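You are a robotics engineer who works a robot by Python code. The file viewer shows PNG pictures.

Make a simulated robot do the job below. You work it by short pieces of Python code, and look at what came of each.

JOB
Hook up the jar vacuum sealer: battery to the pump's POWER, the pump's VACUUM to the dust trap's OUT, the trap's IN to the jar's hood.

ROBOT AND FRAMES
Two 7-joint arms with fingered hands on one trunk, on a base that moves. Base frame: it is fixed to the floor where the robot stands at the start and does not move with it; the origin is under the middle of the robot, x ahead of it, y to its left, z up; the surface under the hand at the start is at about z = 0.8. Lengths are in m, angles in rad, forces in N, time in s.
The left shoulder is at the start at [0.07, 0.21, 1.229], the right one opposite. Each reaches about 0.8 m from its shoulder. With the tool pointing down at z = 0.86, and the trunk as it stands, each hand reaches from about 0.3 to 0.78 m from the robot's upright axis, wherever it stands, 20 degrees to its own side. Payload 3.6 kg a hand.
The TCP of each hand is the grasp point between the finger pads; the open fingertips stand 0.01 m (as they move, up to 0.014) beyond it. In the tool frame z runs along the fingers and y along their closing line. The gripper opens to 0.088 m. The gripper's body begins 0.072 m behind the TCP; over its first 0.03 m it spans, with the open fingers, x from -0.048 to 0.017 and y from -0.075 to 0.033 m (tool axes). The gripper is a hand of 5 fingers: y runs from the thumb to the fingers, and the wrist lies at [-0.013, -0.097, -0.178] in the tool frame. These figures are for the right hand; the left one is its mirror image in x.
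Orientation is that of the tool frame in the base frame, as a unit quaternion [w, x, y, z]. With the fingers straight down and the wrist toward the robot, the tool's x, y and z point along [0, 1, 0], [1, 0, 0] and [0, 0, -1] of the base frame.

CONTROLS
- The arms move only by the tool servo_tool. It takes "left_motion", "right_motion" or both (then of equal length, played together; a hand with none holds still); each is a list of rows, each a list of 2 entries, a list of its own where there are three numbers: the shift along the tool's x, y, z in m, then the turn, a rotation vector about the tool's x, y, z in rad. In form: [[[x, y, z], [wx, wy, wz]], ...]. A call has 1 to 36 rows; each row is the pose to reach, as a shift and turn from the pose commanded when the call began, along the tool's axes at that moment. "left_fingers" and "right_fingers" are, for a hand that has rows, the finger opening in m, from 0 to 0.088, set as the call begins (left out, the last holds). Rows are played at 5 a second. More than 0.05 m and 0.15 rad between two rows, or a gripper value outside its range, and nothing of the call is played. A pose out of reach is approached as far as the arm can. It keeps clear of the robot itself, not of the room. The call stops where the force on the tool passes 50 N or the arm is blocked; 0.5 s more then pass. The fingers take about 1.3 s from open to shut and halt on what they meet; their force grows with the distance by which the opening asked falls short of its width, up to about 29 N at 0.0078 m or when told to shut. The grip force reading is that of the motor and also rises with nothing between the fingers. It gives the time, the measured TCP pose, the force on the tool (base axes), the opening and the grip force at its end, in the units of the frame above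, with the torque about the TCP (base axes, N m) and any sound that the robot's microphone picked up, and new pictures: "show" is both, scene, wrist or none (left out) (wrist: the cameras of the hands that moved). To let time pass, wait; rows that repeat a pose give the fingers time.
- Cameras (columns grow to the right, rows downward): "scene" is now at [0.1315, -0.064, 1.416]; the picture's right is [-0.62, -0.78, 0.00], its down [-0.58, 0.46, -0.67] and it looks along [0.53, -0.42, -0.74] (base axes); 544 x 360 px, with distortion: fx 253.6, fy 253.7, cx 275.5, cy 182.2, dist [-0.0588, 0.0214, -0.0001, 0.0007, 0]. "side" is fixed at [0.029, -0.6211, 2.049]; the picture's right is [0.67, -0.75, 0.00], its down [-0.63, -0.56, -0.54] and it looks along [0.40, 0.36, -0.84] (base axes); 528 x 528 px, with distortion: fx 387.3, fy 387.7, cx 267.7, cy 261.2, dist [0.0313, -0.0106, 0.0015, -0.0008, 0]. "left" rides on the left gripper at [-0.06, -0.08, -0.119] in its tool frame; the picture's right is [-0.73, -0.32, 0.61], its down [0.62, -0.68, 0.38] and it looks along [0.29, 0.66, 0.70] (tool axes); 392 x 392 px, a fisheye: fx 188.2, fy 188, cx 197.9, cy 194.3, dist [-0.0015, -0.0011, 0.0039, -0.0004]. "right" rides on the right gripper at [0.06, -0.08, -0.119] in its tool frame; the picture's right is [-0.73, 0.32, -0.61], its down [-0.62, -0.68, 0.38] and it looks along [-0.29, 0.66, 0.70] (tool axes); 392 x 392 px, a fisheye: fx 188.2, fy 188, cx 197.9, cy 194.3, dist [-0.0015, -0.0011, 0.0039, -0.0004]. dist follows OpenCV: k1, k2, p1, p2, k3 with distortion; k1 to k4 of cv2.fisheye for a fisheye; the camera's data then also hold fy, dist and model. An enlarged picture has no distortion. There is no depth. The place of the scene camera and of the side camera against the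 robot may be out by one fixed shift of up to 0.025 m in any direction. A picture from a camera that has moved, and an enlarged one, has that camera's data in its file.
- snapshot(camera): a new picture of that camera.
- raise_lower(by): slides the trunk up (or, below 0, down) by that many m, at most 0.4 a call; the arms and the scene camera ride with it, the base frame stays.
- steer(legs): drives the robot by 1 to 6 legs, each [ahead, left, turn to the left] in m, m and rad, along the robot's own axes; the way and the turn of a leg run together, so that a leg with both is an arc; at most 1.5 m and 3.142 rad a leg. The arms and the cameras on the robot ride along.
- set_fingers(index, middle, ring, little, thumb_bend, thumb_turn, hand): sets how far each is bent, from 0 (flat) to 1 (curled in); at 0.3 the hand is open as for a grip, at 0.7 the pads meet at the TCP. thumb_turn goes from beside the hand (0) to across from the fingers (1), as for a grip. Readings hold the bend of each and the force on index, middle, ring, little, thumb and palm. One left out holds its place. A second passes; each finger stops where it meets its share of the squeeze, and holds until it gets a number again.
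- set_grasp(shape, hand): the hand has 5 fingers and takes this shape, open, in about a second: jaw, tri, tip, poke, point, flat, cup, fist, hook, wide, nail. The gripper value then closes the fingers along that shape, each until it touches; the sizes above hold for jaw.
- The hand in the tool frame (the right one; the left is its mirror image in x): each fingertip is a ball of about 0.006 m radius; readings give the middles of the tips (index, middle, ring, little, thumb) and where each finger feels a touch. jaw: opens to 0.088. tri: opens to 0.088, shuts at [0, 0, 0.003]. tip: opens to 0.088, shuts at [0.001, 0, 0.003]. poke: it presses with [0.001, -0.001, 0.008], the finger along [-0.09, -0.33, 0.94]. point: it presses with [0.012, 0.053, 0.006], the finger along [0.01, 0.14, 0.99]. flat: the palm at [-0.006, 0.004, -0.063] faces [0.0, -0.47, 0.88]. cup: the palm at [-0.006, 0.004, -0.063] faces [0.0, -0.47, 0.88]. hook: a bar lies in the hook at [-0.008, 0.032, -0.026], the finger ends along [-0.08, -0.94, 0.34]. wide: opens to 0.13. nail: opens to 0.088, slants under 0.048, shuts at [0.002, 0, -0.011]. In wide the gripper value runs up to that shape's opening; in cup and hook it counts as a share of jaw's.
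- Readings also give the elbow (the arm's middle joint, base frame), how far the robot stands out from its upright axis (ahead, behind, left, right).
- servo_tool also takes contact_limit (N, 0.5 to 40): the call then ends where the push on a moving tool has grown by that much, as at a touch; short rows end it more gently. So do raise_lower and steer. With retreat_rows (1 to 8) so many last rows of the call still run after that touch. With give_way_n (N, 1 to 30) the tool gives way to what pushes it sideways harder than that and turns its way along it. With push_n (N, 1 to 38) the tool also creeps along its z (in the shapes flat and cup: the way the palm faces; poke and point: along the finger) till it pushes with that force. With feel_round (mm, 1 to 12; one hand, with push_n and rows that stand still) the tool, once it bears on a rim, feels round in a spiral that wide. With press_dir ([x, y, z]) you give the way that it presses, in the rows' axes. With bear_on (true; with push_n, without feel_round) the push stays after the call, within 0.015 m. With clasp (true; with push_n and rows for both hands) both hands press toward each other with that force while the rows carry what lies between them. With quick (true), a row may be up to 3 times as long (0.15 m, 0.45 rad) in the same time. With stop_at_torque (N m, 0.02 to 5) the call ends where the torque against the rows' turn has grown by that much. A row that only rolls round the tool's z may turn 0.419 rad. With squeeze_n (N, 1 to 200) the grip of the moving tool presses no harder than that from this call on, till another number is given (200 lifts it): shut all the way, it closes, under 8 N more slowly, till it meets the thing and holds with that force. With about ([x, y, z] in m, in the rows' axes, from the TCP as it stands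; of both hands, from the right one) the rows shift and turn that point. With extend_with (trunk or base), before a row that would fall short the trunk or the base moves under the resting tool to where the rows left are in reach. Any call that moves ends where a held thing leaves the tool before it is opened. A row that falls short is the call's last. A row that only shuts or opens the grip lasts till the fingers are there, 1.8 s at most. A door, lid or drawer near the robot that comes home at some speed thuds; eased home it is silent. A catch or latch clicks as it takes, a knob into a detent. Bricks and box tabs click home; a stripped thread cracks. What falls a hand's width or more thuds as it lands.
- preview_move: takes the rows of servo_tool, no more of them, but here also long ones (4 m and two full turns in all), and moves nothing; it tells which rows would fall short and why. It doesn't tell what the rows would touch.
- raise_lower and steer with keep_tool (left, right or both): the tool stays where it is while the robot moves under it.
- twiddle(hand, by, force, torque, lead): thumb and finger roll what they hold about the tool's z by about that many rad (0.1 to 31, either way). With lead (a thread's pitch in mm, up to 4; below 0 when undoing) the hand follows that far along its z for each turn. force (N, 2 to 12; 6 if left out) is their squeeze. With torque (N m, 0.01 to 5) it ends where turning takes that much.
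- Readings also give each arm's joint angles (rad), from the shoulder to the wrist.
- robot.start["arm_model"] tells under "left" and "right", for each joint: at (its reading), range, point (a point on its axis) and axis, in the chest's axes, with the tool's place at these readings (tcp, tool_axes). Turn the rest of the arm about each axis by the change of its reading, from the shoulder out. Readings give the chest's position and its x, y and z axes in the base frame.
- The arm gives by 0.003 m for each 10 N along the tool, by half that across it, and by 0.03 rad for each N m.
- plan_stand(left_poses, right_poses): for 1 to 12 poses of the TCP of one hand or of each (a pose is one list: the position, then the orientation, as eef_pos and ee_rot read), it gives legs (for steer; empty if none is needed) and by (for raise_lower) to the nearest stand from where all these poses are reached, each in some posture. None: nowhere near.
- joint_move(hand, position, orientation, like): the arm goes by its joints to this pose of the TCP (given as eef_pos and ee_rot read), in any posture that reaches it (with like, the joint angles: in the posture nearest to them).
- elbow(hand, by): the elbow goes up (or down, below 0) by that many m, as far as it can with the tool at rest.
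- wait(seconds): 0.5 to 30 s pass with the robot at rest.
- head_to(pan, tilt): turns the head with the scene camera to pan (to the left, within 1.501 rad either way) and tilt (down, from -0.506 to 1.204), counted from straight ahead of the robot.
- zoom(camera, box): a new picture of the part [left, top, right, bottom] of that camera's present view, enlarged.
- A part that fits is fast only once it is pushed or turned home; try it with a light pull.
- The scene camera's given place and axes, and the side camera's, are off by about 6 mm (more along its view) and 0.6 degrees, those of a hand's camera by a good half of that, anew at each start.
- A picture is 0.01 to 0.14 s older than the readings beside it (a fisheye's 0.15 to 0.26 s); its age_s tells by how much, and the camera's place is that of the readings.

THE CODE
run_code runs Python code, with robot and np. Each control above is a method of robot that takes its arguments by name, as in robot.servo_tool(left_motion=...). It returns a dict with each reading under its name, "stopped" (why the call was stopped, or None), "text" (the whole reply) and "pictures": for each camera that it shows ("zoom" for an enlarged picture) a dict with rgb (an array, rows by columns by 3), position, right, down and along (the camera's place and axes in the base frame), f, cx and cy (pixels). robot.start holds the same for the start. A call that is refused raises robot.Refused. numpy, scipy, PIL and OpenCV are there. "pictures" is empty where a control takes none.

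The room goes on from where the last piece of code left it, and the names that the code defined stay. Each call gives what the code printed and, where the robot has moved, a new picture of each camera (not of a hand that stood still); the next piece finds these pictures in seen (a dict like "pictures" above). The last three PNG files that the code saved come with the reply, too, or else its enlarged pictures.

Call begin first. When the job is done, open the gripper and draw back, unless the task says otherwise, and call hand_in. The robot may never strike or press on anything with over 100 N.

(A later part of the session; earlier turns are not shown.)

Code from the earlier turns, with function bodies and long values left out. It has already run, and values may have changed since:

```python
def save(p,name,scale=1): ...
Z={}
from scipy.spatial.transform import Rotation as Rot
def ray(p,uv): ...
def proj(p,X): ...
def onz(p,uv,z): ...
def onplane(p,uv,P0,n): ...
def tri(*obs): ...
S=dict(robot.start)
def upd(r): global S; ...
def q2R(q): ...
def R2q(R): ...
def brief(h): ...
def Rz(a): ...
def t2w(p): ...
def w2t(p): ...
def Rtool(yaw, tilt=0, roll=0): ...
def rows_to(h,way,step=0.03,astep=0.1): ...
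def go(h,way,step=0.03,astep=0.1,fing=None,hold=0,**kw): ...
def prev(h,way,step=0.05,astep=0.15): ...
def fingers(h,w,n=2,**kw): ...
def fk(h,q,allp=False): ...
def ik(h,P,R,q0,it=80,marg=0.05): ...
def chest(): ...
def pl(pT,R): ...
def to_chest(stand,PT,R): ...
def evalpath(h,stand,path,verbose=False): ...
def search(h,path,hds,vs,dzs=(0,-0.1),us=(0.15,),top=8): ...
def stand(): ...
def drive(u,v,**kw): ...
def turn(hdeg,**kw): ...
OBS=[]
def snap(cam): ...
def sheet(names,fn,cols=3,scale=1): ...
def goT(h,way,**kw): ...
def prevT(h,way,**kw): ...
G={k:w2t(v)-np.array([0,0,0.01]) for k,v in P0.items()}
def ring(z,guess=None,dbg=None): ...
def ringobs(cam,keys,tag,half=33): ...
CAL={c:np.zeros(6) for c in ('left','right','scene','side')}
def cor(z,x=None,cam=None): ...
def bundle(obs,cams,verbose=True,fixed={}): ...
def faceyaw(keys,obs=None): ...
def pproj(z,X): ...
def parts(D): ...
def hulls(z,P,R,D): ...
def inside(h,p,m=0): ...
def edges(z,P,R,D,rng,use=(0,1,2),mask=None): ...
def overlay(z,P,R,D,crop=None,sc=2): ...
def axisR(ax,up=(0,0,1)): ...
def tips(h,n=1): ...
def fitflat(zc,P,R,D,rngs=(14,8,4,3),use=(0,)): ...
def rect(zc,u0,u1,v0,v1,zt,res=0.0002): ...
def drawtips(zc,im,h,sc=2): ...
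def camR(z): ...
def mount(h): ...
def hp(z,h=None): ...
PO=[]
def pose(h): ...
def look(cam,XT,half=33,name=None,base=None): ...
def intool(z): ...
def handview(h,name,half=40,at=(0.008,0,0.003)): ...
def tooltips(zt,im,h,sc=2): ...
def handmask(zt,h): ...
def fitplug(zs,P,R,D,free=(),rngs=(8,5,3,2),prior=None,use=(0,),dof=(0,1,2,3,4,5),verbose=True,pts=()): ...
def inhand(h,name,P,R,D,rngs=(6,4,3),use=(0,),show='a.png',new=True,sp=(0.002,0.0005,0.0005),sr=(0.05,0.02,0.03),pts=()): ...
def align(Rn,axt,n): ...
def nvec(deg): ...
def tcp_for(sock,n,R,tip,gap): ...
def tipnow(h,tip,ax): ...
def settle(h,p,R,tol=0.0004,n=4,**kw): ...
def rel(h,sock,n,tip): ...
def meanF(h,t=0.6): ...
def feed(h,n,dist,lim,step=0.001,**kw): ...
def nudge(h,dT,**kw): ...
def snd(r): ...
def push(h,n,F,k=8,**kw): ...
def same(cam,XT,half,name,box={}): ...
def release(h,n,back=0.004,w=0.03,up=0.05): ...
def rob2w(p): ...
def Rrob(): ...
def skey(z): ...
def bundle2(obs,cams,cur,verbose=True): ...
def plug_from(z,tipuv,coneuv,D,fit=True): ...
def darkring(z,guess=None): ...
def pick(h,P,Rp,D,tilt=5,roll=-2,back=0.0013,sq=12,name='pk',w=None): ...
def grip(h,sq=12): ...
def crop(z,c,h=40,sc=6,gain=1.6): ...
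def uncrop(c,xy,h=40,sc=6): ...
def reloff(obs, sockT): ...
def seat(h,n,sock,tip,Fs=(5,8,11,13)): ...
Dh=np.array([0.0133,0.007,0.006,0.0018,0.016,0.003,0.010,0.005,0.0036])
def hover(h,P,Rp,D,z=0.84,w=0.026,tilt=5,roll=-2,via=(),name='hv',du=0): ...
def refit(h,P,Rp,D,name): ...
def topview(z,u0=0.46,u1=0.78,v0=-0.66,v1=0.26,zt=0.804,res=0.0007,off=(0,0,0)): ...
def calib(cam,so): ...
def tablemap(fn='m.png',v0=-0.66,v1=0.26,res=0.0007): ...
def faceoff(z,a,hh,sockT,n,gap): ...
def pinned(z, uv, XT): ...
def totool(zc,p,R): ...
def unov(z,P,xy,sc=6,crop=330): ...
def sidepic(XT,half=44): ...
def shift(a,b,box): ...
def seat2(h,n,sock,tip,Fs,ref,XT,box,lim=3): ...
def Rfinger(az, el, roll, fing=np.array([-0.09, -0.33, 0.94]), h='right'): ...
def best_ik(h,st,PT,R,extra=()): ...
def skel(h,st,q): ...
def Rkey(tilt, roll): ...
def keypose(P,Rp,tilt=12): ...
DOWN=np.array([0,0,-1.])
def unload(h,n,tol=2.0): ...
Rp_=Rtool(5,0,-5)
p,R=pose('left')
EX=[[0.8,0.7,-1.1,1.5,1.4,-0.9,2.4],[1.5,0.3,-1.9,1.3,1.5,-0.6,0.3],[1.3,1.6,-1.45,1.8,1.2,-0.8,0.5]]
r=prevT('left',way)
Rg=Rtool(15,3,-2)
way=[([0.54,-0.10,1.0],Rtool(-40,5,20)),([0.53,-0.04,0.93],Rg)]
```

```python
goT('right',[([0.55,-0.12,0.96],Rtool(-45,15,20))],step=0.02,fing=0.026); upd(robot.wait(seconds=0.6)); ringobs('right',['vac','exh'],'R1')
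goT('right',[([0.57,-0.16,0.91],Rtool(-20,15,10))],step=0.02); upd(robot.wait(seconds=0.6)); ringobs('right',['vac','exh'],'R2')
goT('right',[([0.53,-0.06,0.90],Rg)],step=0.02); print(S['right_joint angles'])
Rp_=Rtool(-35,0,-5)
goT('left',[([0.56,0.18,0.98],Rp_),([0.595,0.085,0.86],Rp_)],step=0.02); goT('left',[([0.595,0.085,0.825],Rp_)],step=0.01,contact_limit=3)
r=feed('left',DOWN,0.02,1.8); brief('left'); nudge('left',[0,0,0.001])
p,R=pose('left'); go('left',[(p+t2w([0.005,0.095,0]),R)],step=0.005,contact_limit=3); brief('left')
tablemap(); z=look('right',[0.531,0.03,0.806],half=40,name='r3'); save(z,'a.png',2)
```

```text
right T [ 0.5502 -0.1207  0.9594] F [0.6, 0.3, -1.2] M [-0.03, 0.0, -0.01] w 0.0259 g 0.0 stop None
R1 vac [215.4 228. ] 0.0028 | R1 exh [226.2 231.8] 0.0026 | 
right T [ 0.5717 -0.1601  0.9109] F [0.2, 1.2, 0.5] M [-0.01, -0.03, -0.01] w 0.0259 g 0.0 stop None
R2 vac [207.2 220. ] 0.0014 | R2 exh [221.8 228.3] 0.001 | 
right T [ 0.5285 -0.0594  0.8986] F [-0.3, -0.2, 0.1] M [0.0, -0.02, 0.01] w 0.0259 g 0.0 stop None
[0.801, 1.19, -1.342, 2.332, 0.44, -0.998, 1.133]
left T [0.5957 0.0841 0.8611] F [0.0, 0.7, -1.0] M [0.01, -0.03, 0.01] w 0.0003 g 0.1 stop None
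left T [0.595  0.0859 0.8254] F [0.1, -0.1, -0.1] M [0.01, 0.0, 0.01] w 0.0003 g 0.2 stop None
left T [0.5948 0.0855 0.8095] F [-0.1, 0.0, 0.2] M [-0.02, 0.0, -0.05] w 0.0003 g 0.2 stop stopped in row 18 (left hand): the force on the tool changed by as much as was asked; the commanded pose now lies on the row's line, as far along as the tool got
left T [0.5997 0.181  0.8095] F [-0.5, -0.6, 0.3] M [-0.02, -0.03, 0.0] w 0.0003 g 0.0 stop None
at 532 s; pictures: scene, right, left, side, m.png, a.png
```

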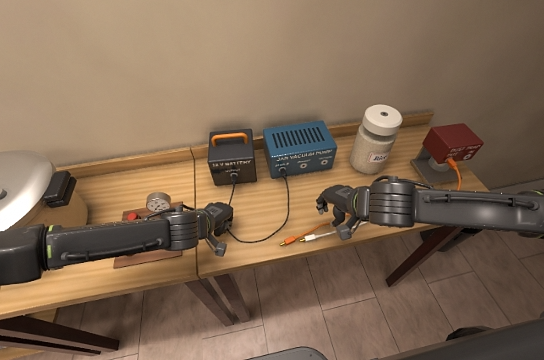

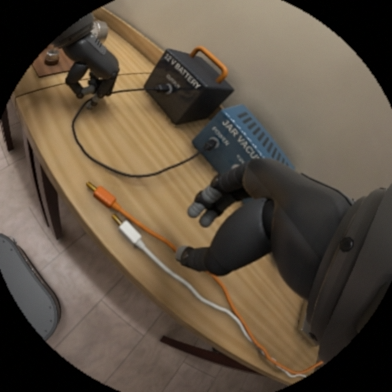

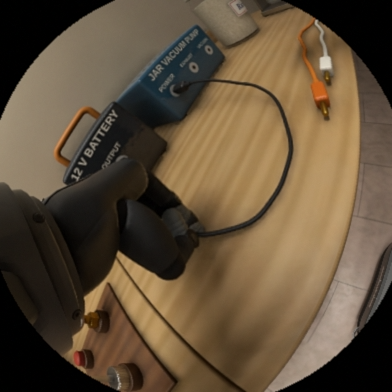

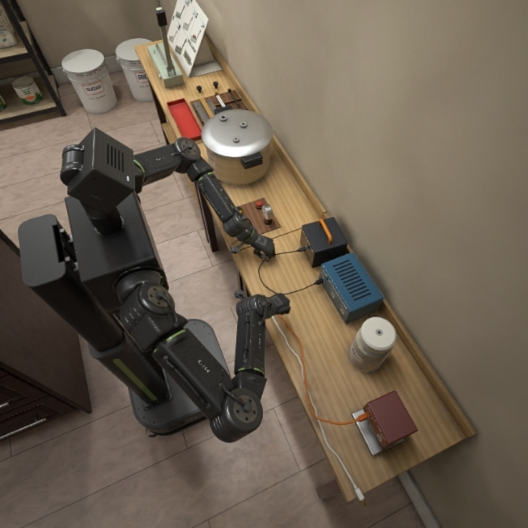

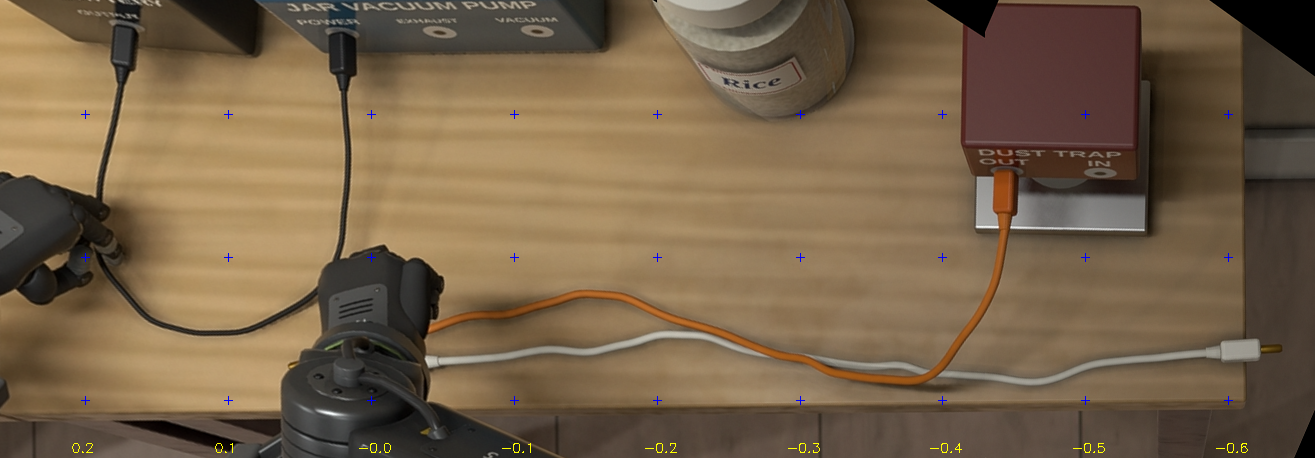

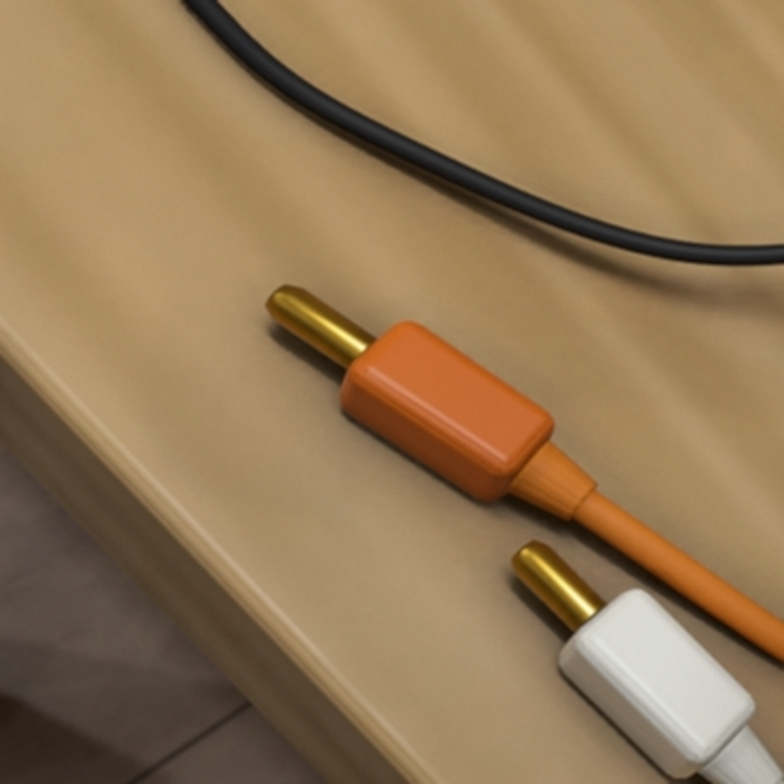

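```python
OBS=[o for o in OBS if not(o[2] in('out','in') and False)]
C_,X=bundle2(OBS+PO,['right','left'],S['robot x, y, heading']); CAL.update(C_); G.update({k:X[k] for k in('vac','exh','power','bat')})
Pl,Rl=plug_from(Z['r3'],(137,149),(293,251),Dh)
Pl2,Rl2=hover('right',Pl,Rl,Dh,tilt=4,z=0.835)
Pt,Rt_=pick('right',Pl2,Rl2,Dh,tilt=4,back=0.0015)
```

```text
right [-0.0008 -0.002   0.0025  0.0046  0.0014 -0.0028] sd [0.0009 0.0009 0.001  0.0027 0.0027 0.0023]
left [ 0.0046 -0.0022 -0.0003  0.0021  0.0003 -0.0007] sd [0.0011 0.001  0.0011 0.0026 0.003  0.0024]
bat [0.7446 0.143  0.8517] sd [0.0013 0.0011 0.0011]
exh [ 0.7422 -0.065   0.8465] sd [0.001  0.0009 0.0011]
in [ 0.6287 -0.5142  0.9032] sd [0.0016 0.0017 0.0015]
out [ 0.628  -0.4542  0.9033] sd [0.0015 0.0016 0.0015]
pb [0.6807 0.2059 0.8066] sd [0.0012 0.0011 0.0005]
power [0.7414 0.0008 0.8468] sd [0.0011 0.001  0.0011]
vac [ 0.7428 -0.1308  0.8465] sd [0.001  0.0009 0.0011]
stands [ 0.0003 -0.0006  0.0003 -0.     -0.     -0.0003  0.0002  0.0002  0.0004] view rms 0.0004 res max 1.5 rms 0.33
len 0.0534 P [0.5307 0.0288 0.8065] dir 103.7
right T [0.531  0.0271 0.8357] F [-0.3, -0.3, -0.2] M [0.02, 0.02, 0.0] w 0.0259 g 0.1 stop None
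n [50] med res 0.26
plug [0.5319 0.0279 0.8065] 105.7
right T [0.5331 0.0268 0.8267] F [0.1, 0.9, 0.2] M [0.01, -0.01, -0.01] w 0.0259 g 0.0 stop None
[ 0.0001 -0.0009 -0.0002]
right T [0.5322 0.0256 0.8112] F [-0.2, 0.2, -0.2] M [-0.02, 0.03, -0.02] w 0.0266 g 0.1 stop stopped in row 17 (right hand): the force on the tool changed by as much as was asked; the commanded pose now lies on the row's line, as far along as the tool got
[[0.5492 0.038  0.809 ]
 [0.5532 0.0234 0.8069]
 [0.5129 0.0209 0.8086]] [0.1, 0.1, 0.0, 0.0, 0.0, 0.0]
[ 0.  -0.1  0.3]
n [77] med res 0.18
plug in tool [0.0021 0.0003 0.005 ] [ 0.9971 -0.01    0.0758]
at 545 s; pictures: scene, right, side, h.png, a.png
```

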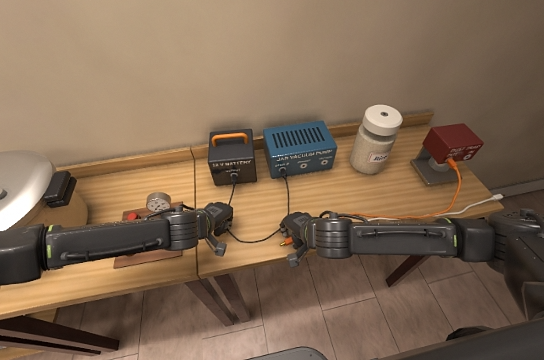

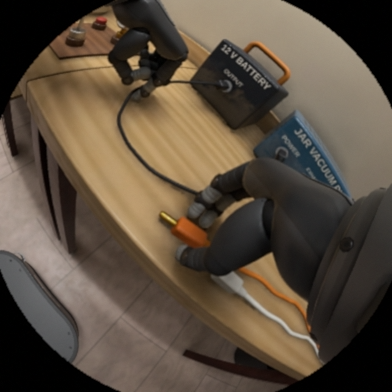

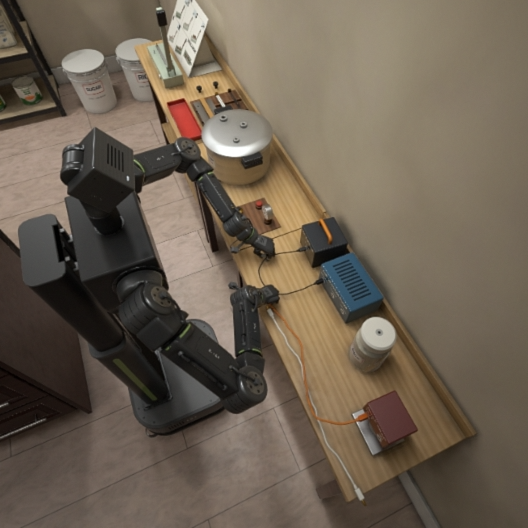

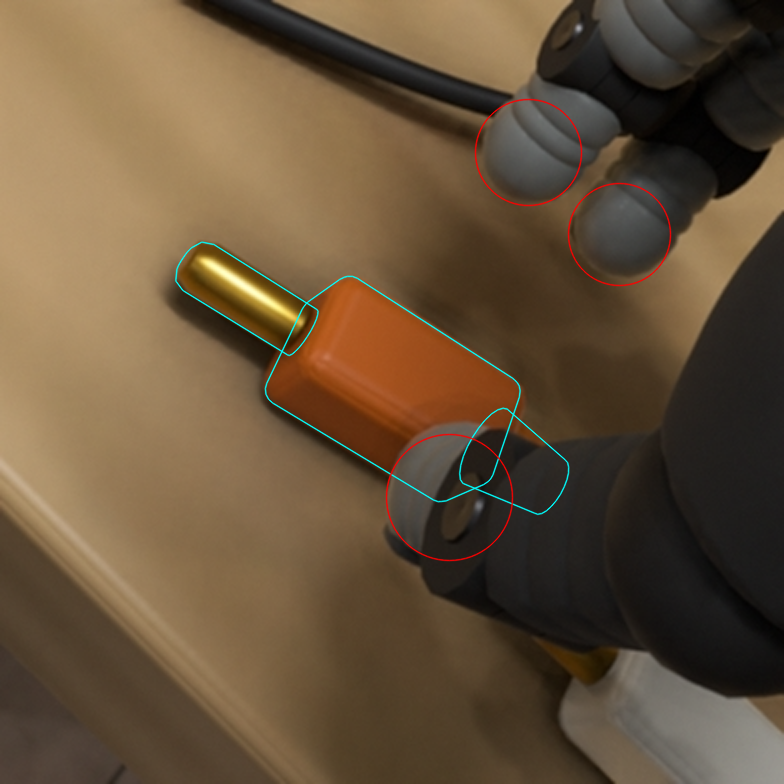

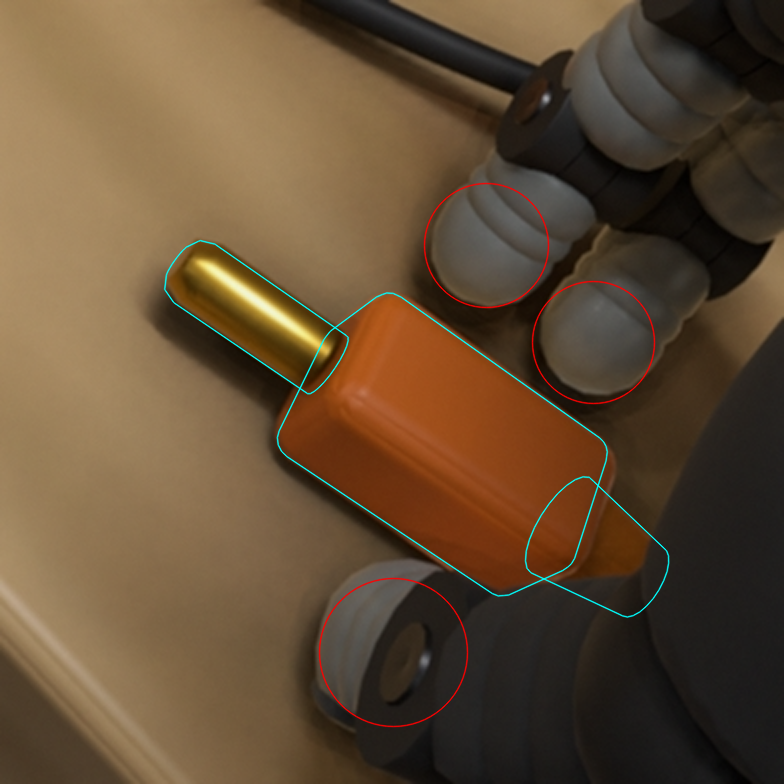

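```python
grip('right',14)
Ph,Rh=inhand('right','p1',Pt,Rt_,Dh,sp=(0.002,0.002,0.001),sr=(0.05,0.03,0.05),rngs=(10,6,4,3),show='a.png')
p,R=pose('right'); go('right',[(p+[0,0,0.03],R)],step=0.008,contact_limit=4)
way=[([0.59,-0.03,0.86],Rtool(0,4,0)),([0.645,-0.09,0.86],Rtool(-40,5,15))]
prevT('right',way+[([0.68,-0.131,0.85],Rkey(6,35))]); goT('right',way,step=0.01,astep=0.07,contact_limit=4); print(S['right_joint angles'])
p,R=pose('left'); go('left',[(p+t2w([0.0,-0.05,0.002]),R),(p+t2w([0.0,-0.06,0.08]),R)],step=0.008,contact_limit=3); brief('left')
tablemap()
```

```text
right T [0.5322 0.0256 0.8111] F [0.1, 0.4, -0.6] M [0.01, 0.01, 0.02] w 0.009 g 13.7 stop None
[6.0, 6.7, 0.1, 0.1, 12.6, 0.0] [[0.0082, 0.0105, 0.003], [-0.0066, 0.0087, 0.0025], [-0.021, -0.0038, -0.055], [-0.0314, -0.0054, -0.059], [0.0002, -0.0121, 0.0024]]
n [66] med res 0.09
in hand [0.0023 0.0005 0.0048] axis [0.9977 0.0028 0.0679] tip [0.0316 0.0006 0.0068] y0 -0.0012
every row is in reach
right fingertips at the last pose, as now bent (base frame): [[0.566, -0.415, 0.843], [0.553, -0.407, 0.842], [0.526, -0.418, 0.896], [0.516, -0.414, 0.899], [0.567, -0.396, 0.856]]
right T [ 0.6458 -0.0883  0.8611] F [0.0, -0.6, 0.0] M [0.02, 0.05, 0.01] w 0.0099 g 13.5 stop None
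[0.983, 0.81, -1.321, 1.719, 0.756, -1.382, 1.663]
left T [0.5992 0.1203 0.8896] F [0.0, -0.1, -0.5] M [0.01, 0.0, 0.0] w 0.0003 g 0.0 stop None
at 563 s; pictures: scene, right, left, side, a.png, m.png
```

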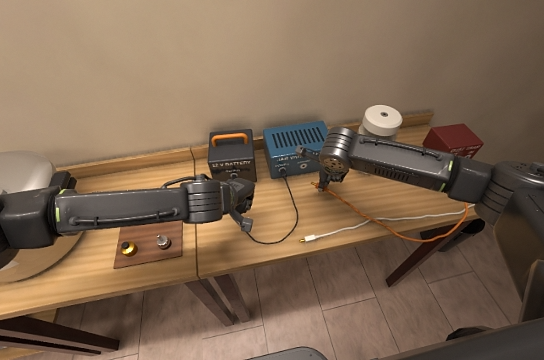

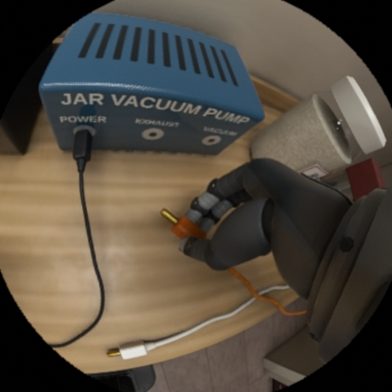

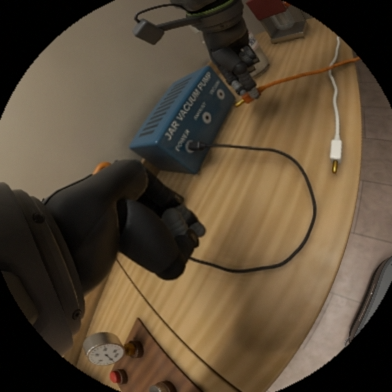

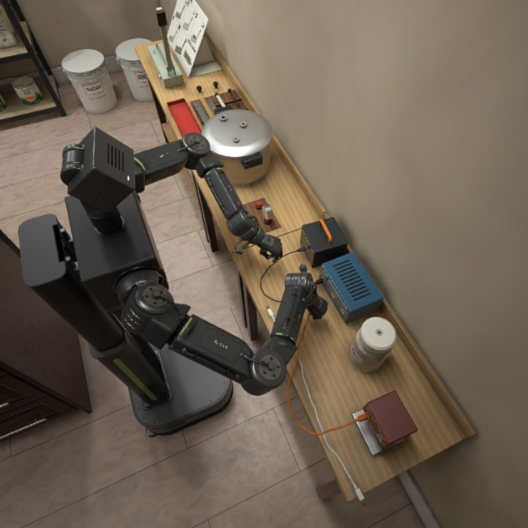

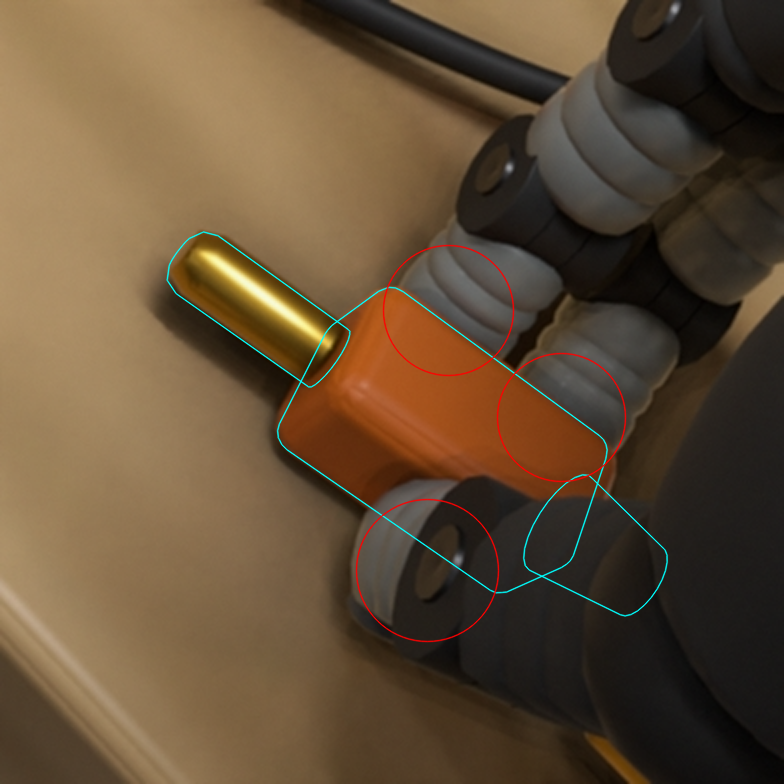

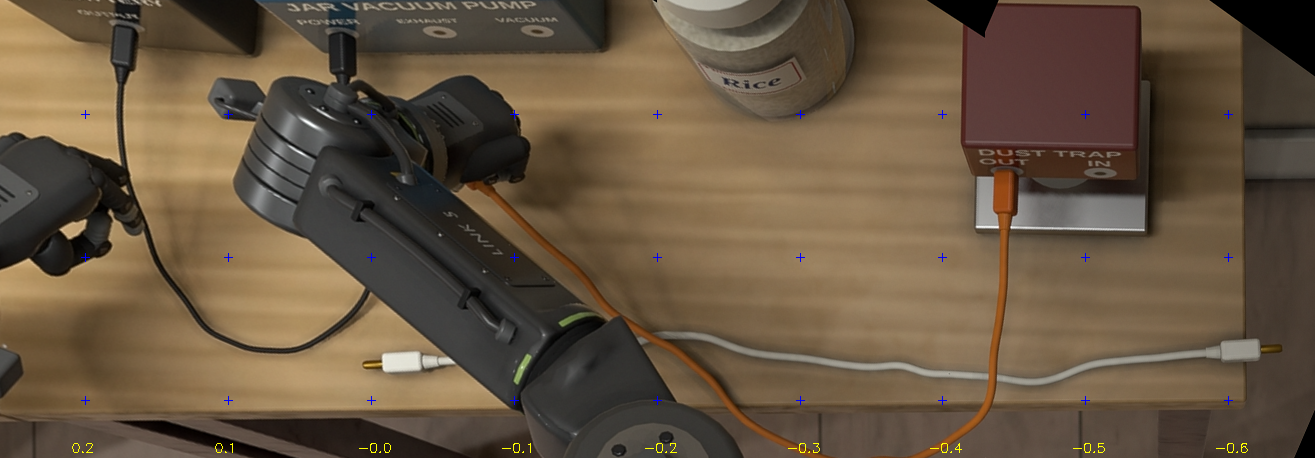

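```python
nP=nvec(0.55); sock=G['vac'].copy()
tipT=Ph+Rh[:,0]*(Dh[0]+Dh[4]); axH=Rh[:,0].copy()
Rins=align(Rkey(6,35),axH,nP)
way=[(t2w([0.67,-0.12,0.86]),Rkey(6,35)@Rot.from_euler('z',np.radians(-20)).as_matrix()),(tcp_for(sock,nP,Rins,tipT,0.02),Rins)]
r=prev('right',way+[(tcp_for(sock,nP,Rins,tipT,-0.018),Rins)])
go('right',way,step=0.01,astep=0.06,contact_limit=4); brief('right'); print(S['right_joint angles'])
way=[([0.66,0.10,0.92],Rtool(-10,-20,-5))]; prevT('left',way); goT('left',way,step=0.015); upd(robot.wait(seconds=0.7))
zt=handview('right','p2'); zt['mask']=handmask(zt,'right'); p,R=hp(Z['p2'])
zl=cor(look('left',w2t(p+R@Ph)+[0.015,0,0],half=33,name='l2')); zlt=totool(zl,p,R)
sheet([overlay(zt,Ph,Rh,Dh),overlay(zlt,Ph,Rh,Dh,sc=4,crop=392)],'a.png'); print(rel('right',sock,nP,tipT),proj(zl,t2w(sock)))
```

```text
every row is in reach
right fingertips at the last pose, as now bent (base frame): [[0.608, -0.438, 0.842], [0.595, -0.431, 0.842], [0.57, -0.443, 0.896], [0.56, -0.44, 0.899], [0.609, -0.42, 0.855]]
right T [ 0.69   -0.1334  0.8497] F [-0.3, 0.2, -0.9] M [0.01, -0.01, 0.01] w 0.0107 g 14.4 stop None
[1.091, 0.771, -1.363, 1.307, 1.213, -1.318, 2.147]
every row is in reach
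left fingertips at the last pose, as now bent (base frame): [[0.64, -0.191, 0.919], [0.647, -0.167, 0.954], [0.653, -0.153, 0.957], [0.658, -0.143, 0.958], [0.64, -0.179, 0.954]]
left T [0.661  0.0992 0.9203] F [-0.5, -0.3, 0.1] M [0.04, 0.01, -0.01] w 0.0003 g 0.1 stop None
[-20.3  -0.1  -0.9] [ 73.0712 202.3954]
at 569 s; pictures: scene, right, left, side, a.png
```

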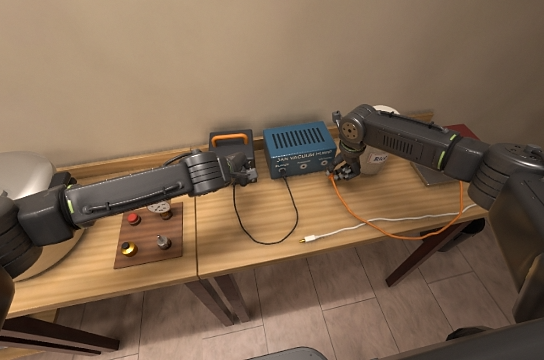

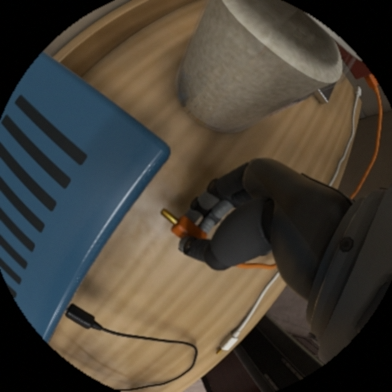

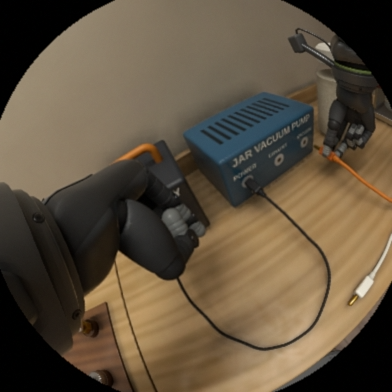

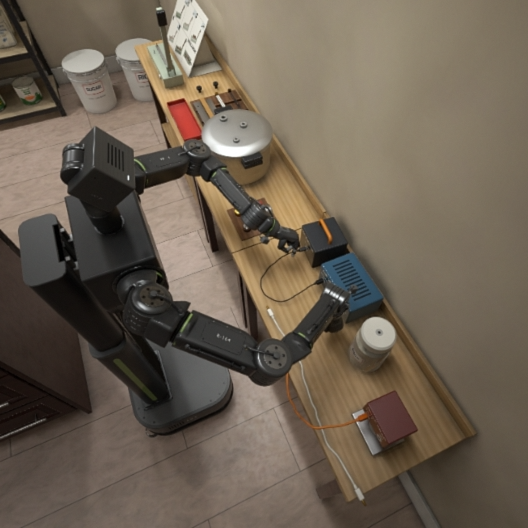

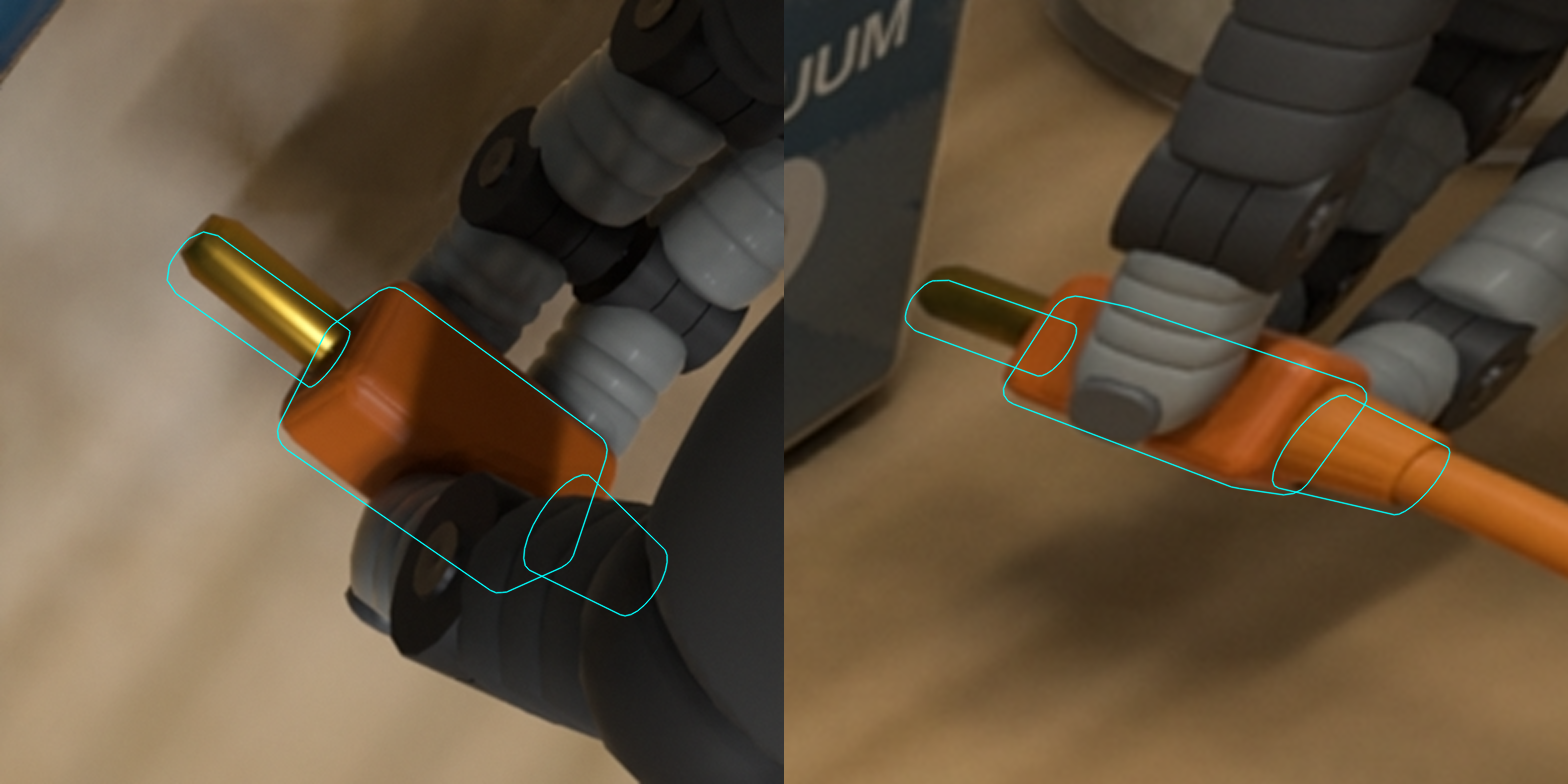

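```python
def pinshift(cam,XT,half=33,dark=False):
    z=look(cam,XT,half=half); zc=cor(z); r=(darkring if dark else ring)(z,proj(zc,t2w(XT))); o,d=ray(zc,r['uv']); X=t2w(XT); e=X-(o+d*((X-o)@d)); print('pin',w2t(e)); return e
def stereo(h,Ph,Rh,D,cam2,sockT,name,dark=False,sc=4,half=33,ahead=0.01,pts2=()):
    zt=handview(h,name); zt['mask']=handmask(zt,h); p,R=hp(Z[name])
    e=pinshift(cam2,sockT,half=half,dark=dark)
    z2=cor(look(cam2,w2t(p+R@(Ph+Rh[:,0]*ahead)),half=half,name=name+'b')); z2['position']=z2['position']+e; z2=totool(z2,p,R)
    ft=np.array(S[h+'_fingertips']); cs=[]
    for t in (ft[4],ft[4]+[0,-0.005,-0.008],ft[4]+[0,-0.008,-0.016]):
        cs.append((pproj(z2,[t])[0],0.0085*z2['f']/((t-z2['position'])@z2['along'])))
    z2['mask']=lambda q:any(np.linalg.norm(q-c)<r_ for c,r_ in cs)
    Rn=Rh.copy();Pn=Ph.copy()
    P,R_,_=fitplug([zt,z2],Ph,Rh,D,rngs=(12,9,6,4,3),use=(0,1),prior=lambda p,r:np.r_[(p-Pn)/0.003,Rot.from_matrix(Rn.T@r).as_rotvec()/0.15])
    print('in hand',P,'axis',R_[:,0],'tip',P+R_[:,0]*(D[0]+D[4]))
    sheet([np.clip(overlay(zt,P,R_,D)*1.3,0,255).astype(np.uint8),np.clip(overlay(z2,P,R_,D,sc=sc,crop=392)*1.3,0,255).astype(np.uint8)],'a.png'); return P,R_
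Ph,Rh=stereo('right',Ph,Rh,Dh,'left',sock,'p3')
```

```text
pin [-0.     -0.0006  0.0006]
n [116, 42] med res 0.45
in hand [ 0.0028 -0.0003  0.0027] axis [0.9982 0.0481 0.0364] tip [0.0321 0.0011 0.0037]
at 569 s; pictures: a.png
```

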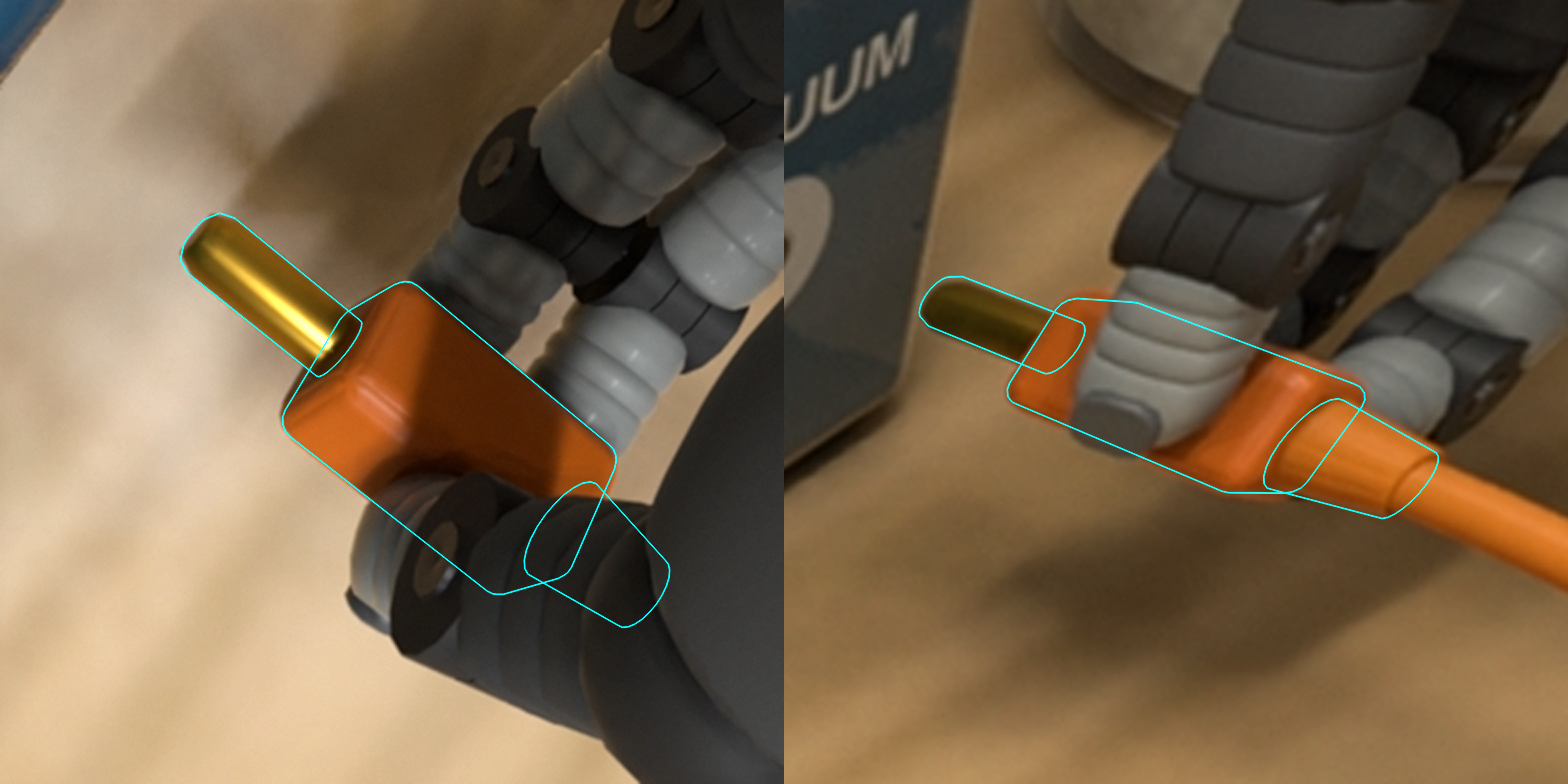

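```python
tipT=Ph+Rh[:,0]*(Dh[0]+Dh[4]); axH=Rh[:,0].copy()
axA=axH+np.array([0,-0.01,0.025]); axA/=np.linalg.norm(axA)
Rins=align(Rkey(6,35),axA,nP)
go('right',[(tcp_for(sock,nP,Rins,tipT,0.007),Rins)],step=0.004,astep=0.03,contact_limit=3)
print(settle('right',tcp_for(sock,nP,Rins,tipT,0.003),Rins,tol=0.0008,n=3,contact_limit=3)); print(rel('right',sock,nP,tipT),meanF('right'))
look('left',sock,half=33,name='l0'); look('scene',sock,half=30,name='s0')
r=feed('right',nP,0.010,2.5); print(r['stopped'],rel('right',sock,nP,tipT),meanF('right'),snd(r))
look('left',sock,half=33,name='l1'); look('scene',sock,half=30,name='s1'); sheet([crop(Z['l0'],(205,196),h=80,sc=3),crop(Z['l1'],(205,196),h=80,sc=3),crop(Z['s1'],(272,185))],'a.png',cols=3)
```

```text
[-0.0003  0.001  -0.    ]
[-3.3  1.  -0. ] [ 0.2 -0.1 -0.3]
stopped in row 10 (right hand): the force on the tool changed by as much as was asked; the commanded pose now lies on the row's line, as far along as the tool got [ 5.9  0.  -0.3] [-0.3 -1.2 -0.8] []
at 578 s; pictures: scene, right, side, a.png
```

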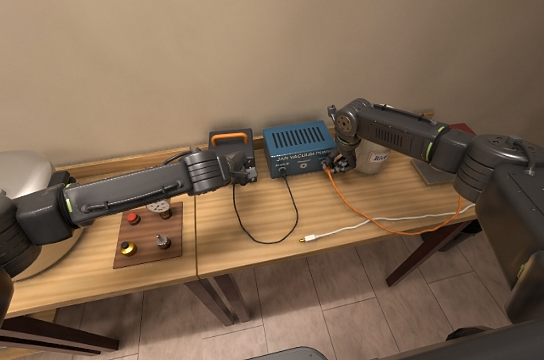

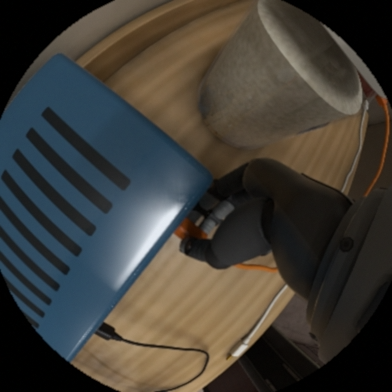

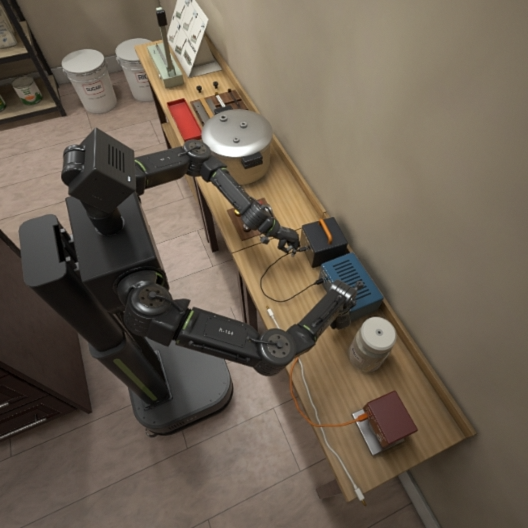

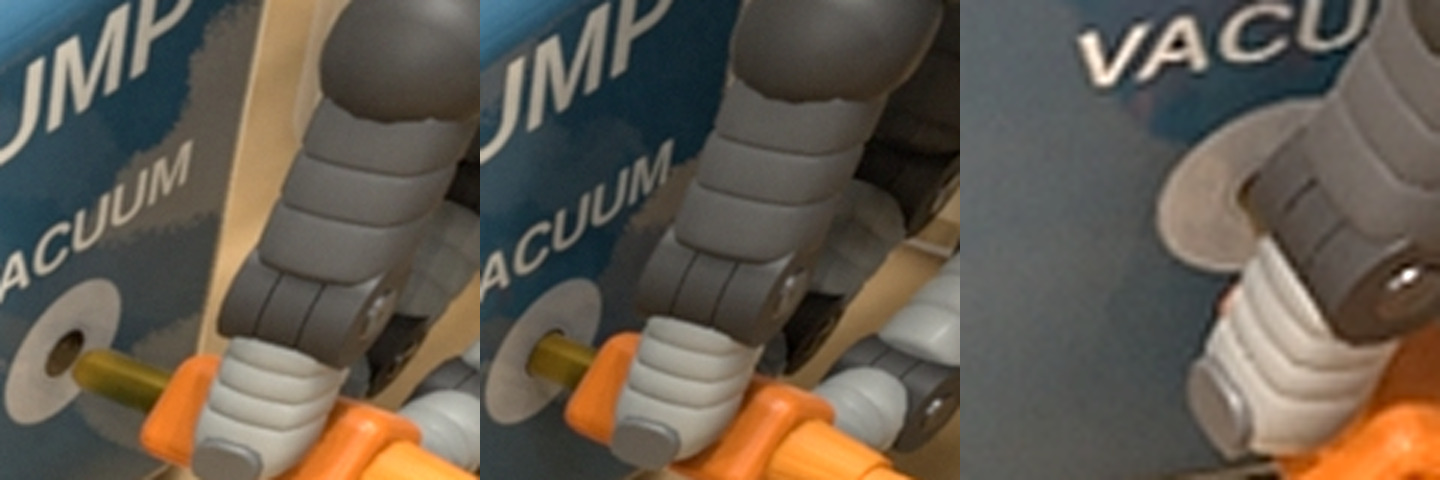

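```python
nudge('right',[0,-0.0007,-0.0004])
RL=Rtool(-40,0,-15)
way=[([0.68,0.06,0.96],RL),([0.765,-0.035,0.95],RL),([0.765,-0.035,0.925],RL)]
r=prevT('left',way+[([0.765,-0.035,0.905],RL)]); assert 'every row' in r['text']
goT('left',way,step=0.012,contact_limit=4)
r=feed('left',DOWN,0.025,2.5); brief('left')
r=push('left',DOWN,15,k=12,bear_on=True); brief('left'); print(meanF('left'),rel('right',sock,nP,tipT),meanF('right'))
XP=[0.80,-0.13,0.9]; ref4=sidepic(XP); save(ref4,'a.png'); look('scene',sock,half=40,name='s'); save(Z['s'],'b.png',1.5)
```

```text
every row is in reach
left fingertips at the last pose, as now bent (base frame): [[0.677, -0.357, 0.903], [0.68, -0.339, 0.942], [0.69, -0.33, 0.949], [0.698, -0.323, 0.953], [0.669, -0.346, 0.937]]
left T [ 0.7645 -0.0345  0.9262] F [0.0, 1.0, 0.7] M [0.0, 0.04, 0.01] w 0.0003 g 0.1 stop None
left T [ 0.7645 -0.0354  0.9113] F [0.5, -0.7, 0.6] M [-0.03, 0.0, 0.02] w 0.0003 g 0.0 stop stopped in row 17 (left hand): the force on the tool changed by as much as was asked; the commanded pose now lies on the row's line, as far along as the tool got
left T [ 0.7651 -0.036   0.9105] F [2.3, -1.7, 14.4] M [-0.1, 0.0, 0.01] w 0.0003 g 0.2 stop None
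[ 3.8 -1.2 14.6] [ 5.1 -1.2 -0.3] [-0.6  0.1 -0.3]
at 596 s; pictures: scene, left, side, a.png, b.png
```

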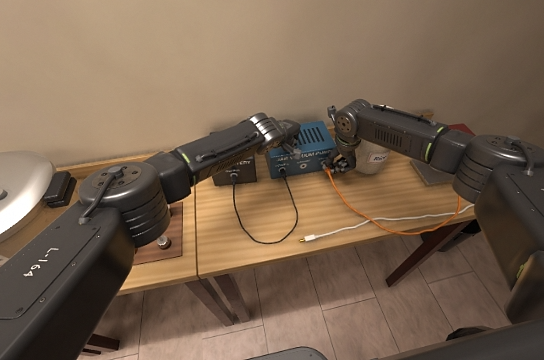

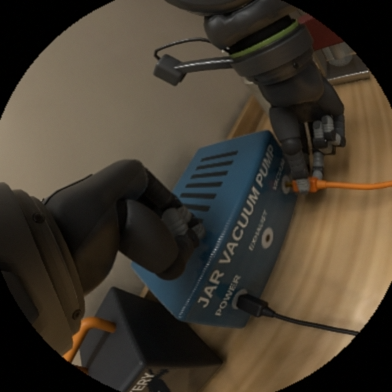

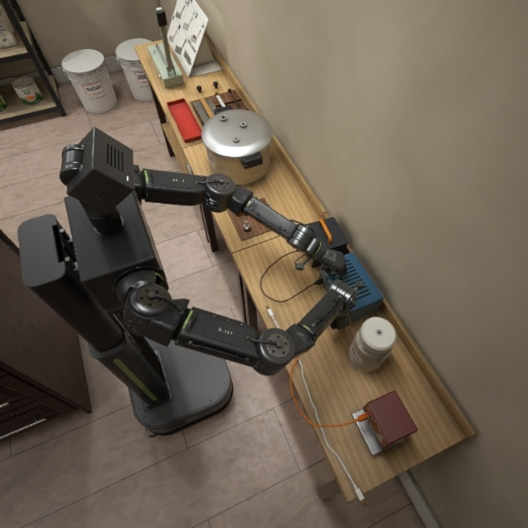

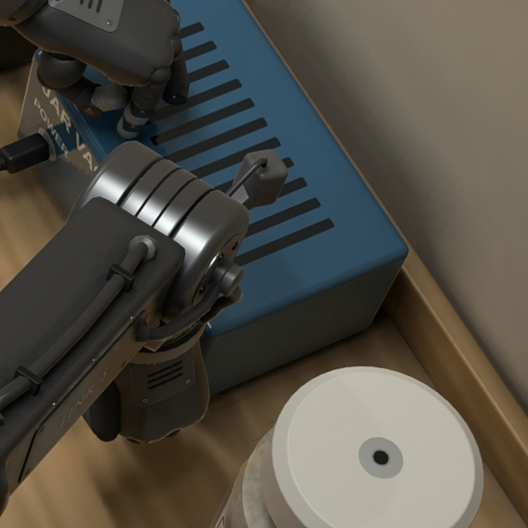

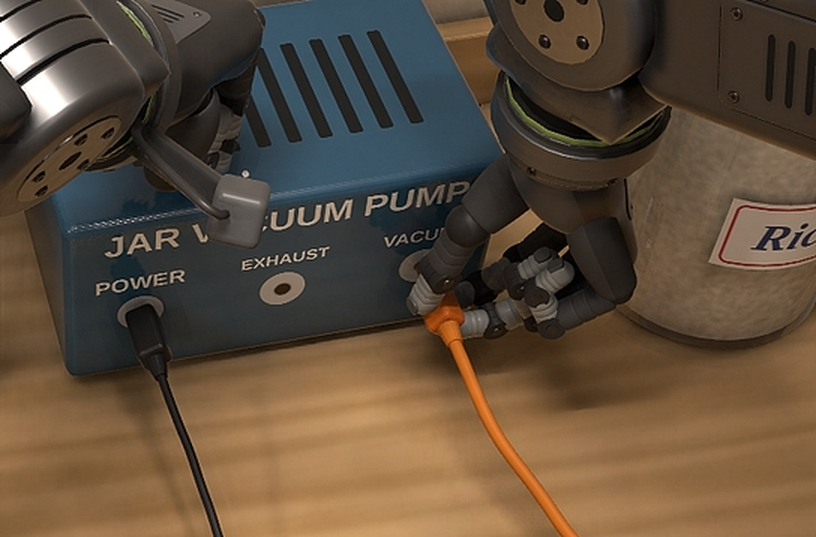

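```python
ok=seat2('right',nP,sock,tipT,(6,9,12,14,16,17.5),ref4,XP,(300,190,430,340)); print(ok,w2t(S['left_mean force']))
look('scene',sock,half=30,name='s'); look('left',sock,half=33,name='l'); sheet(['s','l'],'b.png',cols=2); print([l for l in S['text'].split('\n') if 'touch' in l])
```

```text
6 None [10.6 -1.2  0.2] [] [-2.9 -0.5 -0.6] [6.0, 6.5, 0.1, 0.0, 11.8, 0.1] [0.02, 0.01, -0.04] shift [ 0.6 -0. ]
9 None [12.7 -1.   1.1] [] [-6.5 -1.8 -1.5] [6.8, 7.0, 0.0, 0.0, 11.5, 0.0] [-0.02, 0.02, -0.02] shift [ 0.4 -0. ]
12 None [15.5 -0.4 -0.7] ['heard: snap'] [-8.1 -1.5 -1.5] [7.8, 6.7, 0.0, 0.0, 12.1, 0.0] [-0.02, 0.03, 0.0] shift [ 0.5 -0. ]
True [ 1.5812 -1.2377 15.53  ]
['left_touch: [[-0.003, 0.0067, 0.01], -, -, -, -]', 'right_touch: [[0.0077, 0.0067, 0.0031], [-0.0081, 0.0047, 0.0027], -, -, [-0.0001, -0.0081, 0.0028]]']
at 605 s; pictures: scene, right, side, b.png
```

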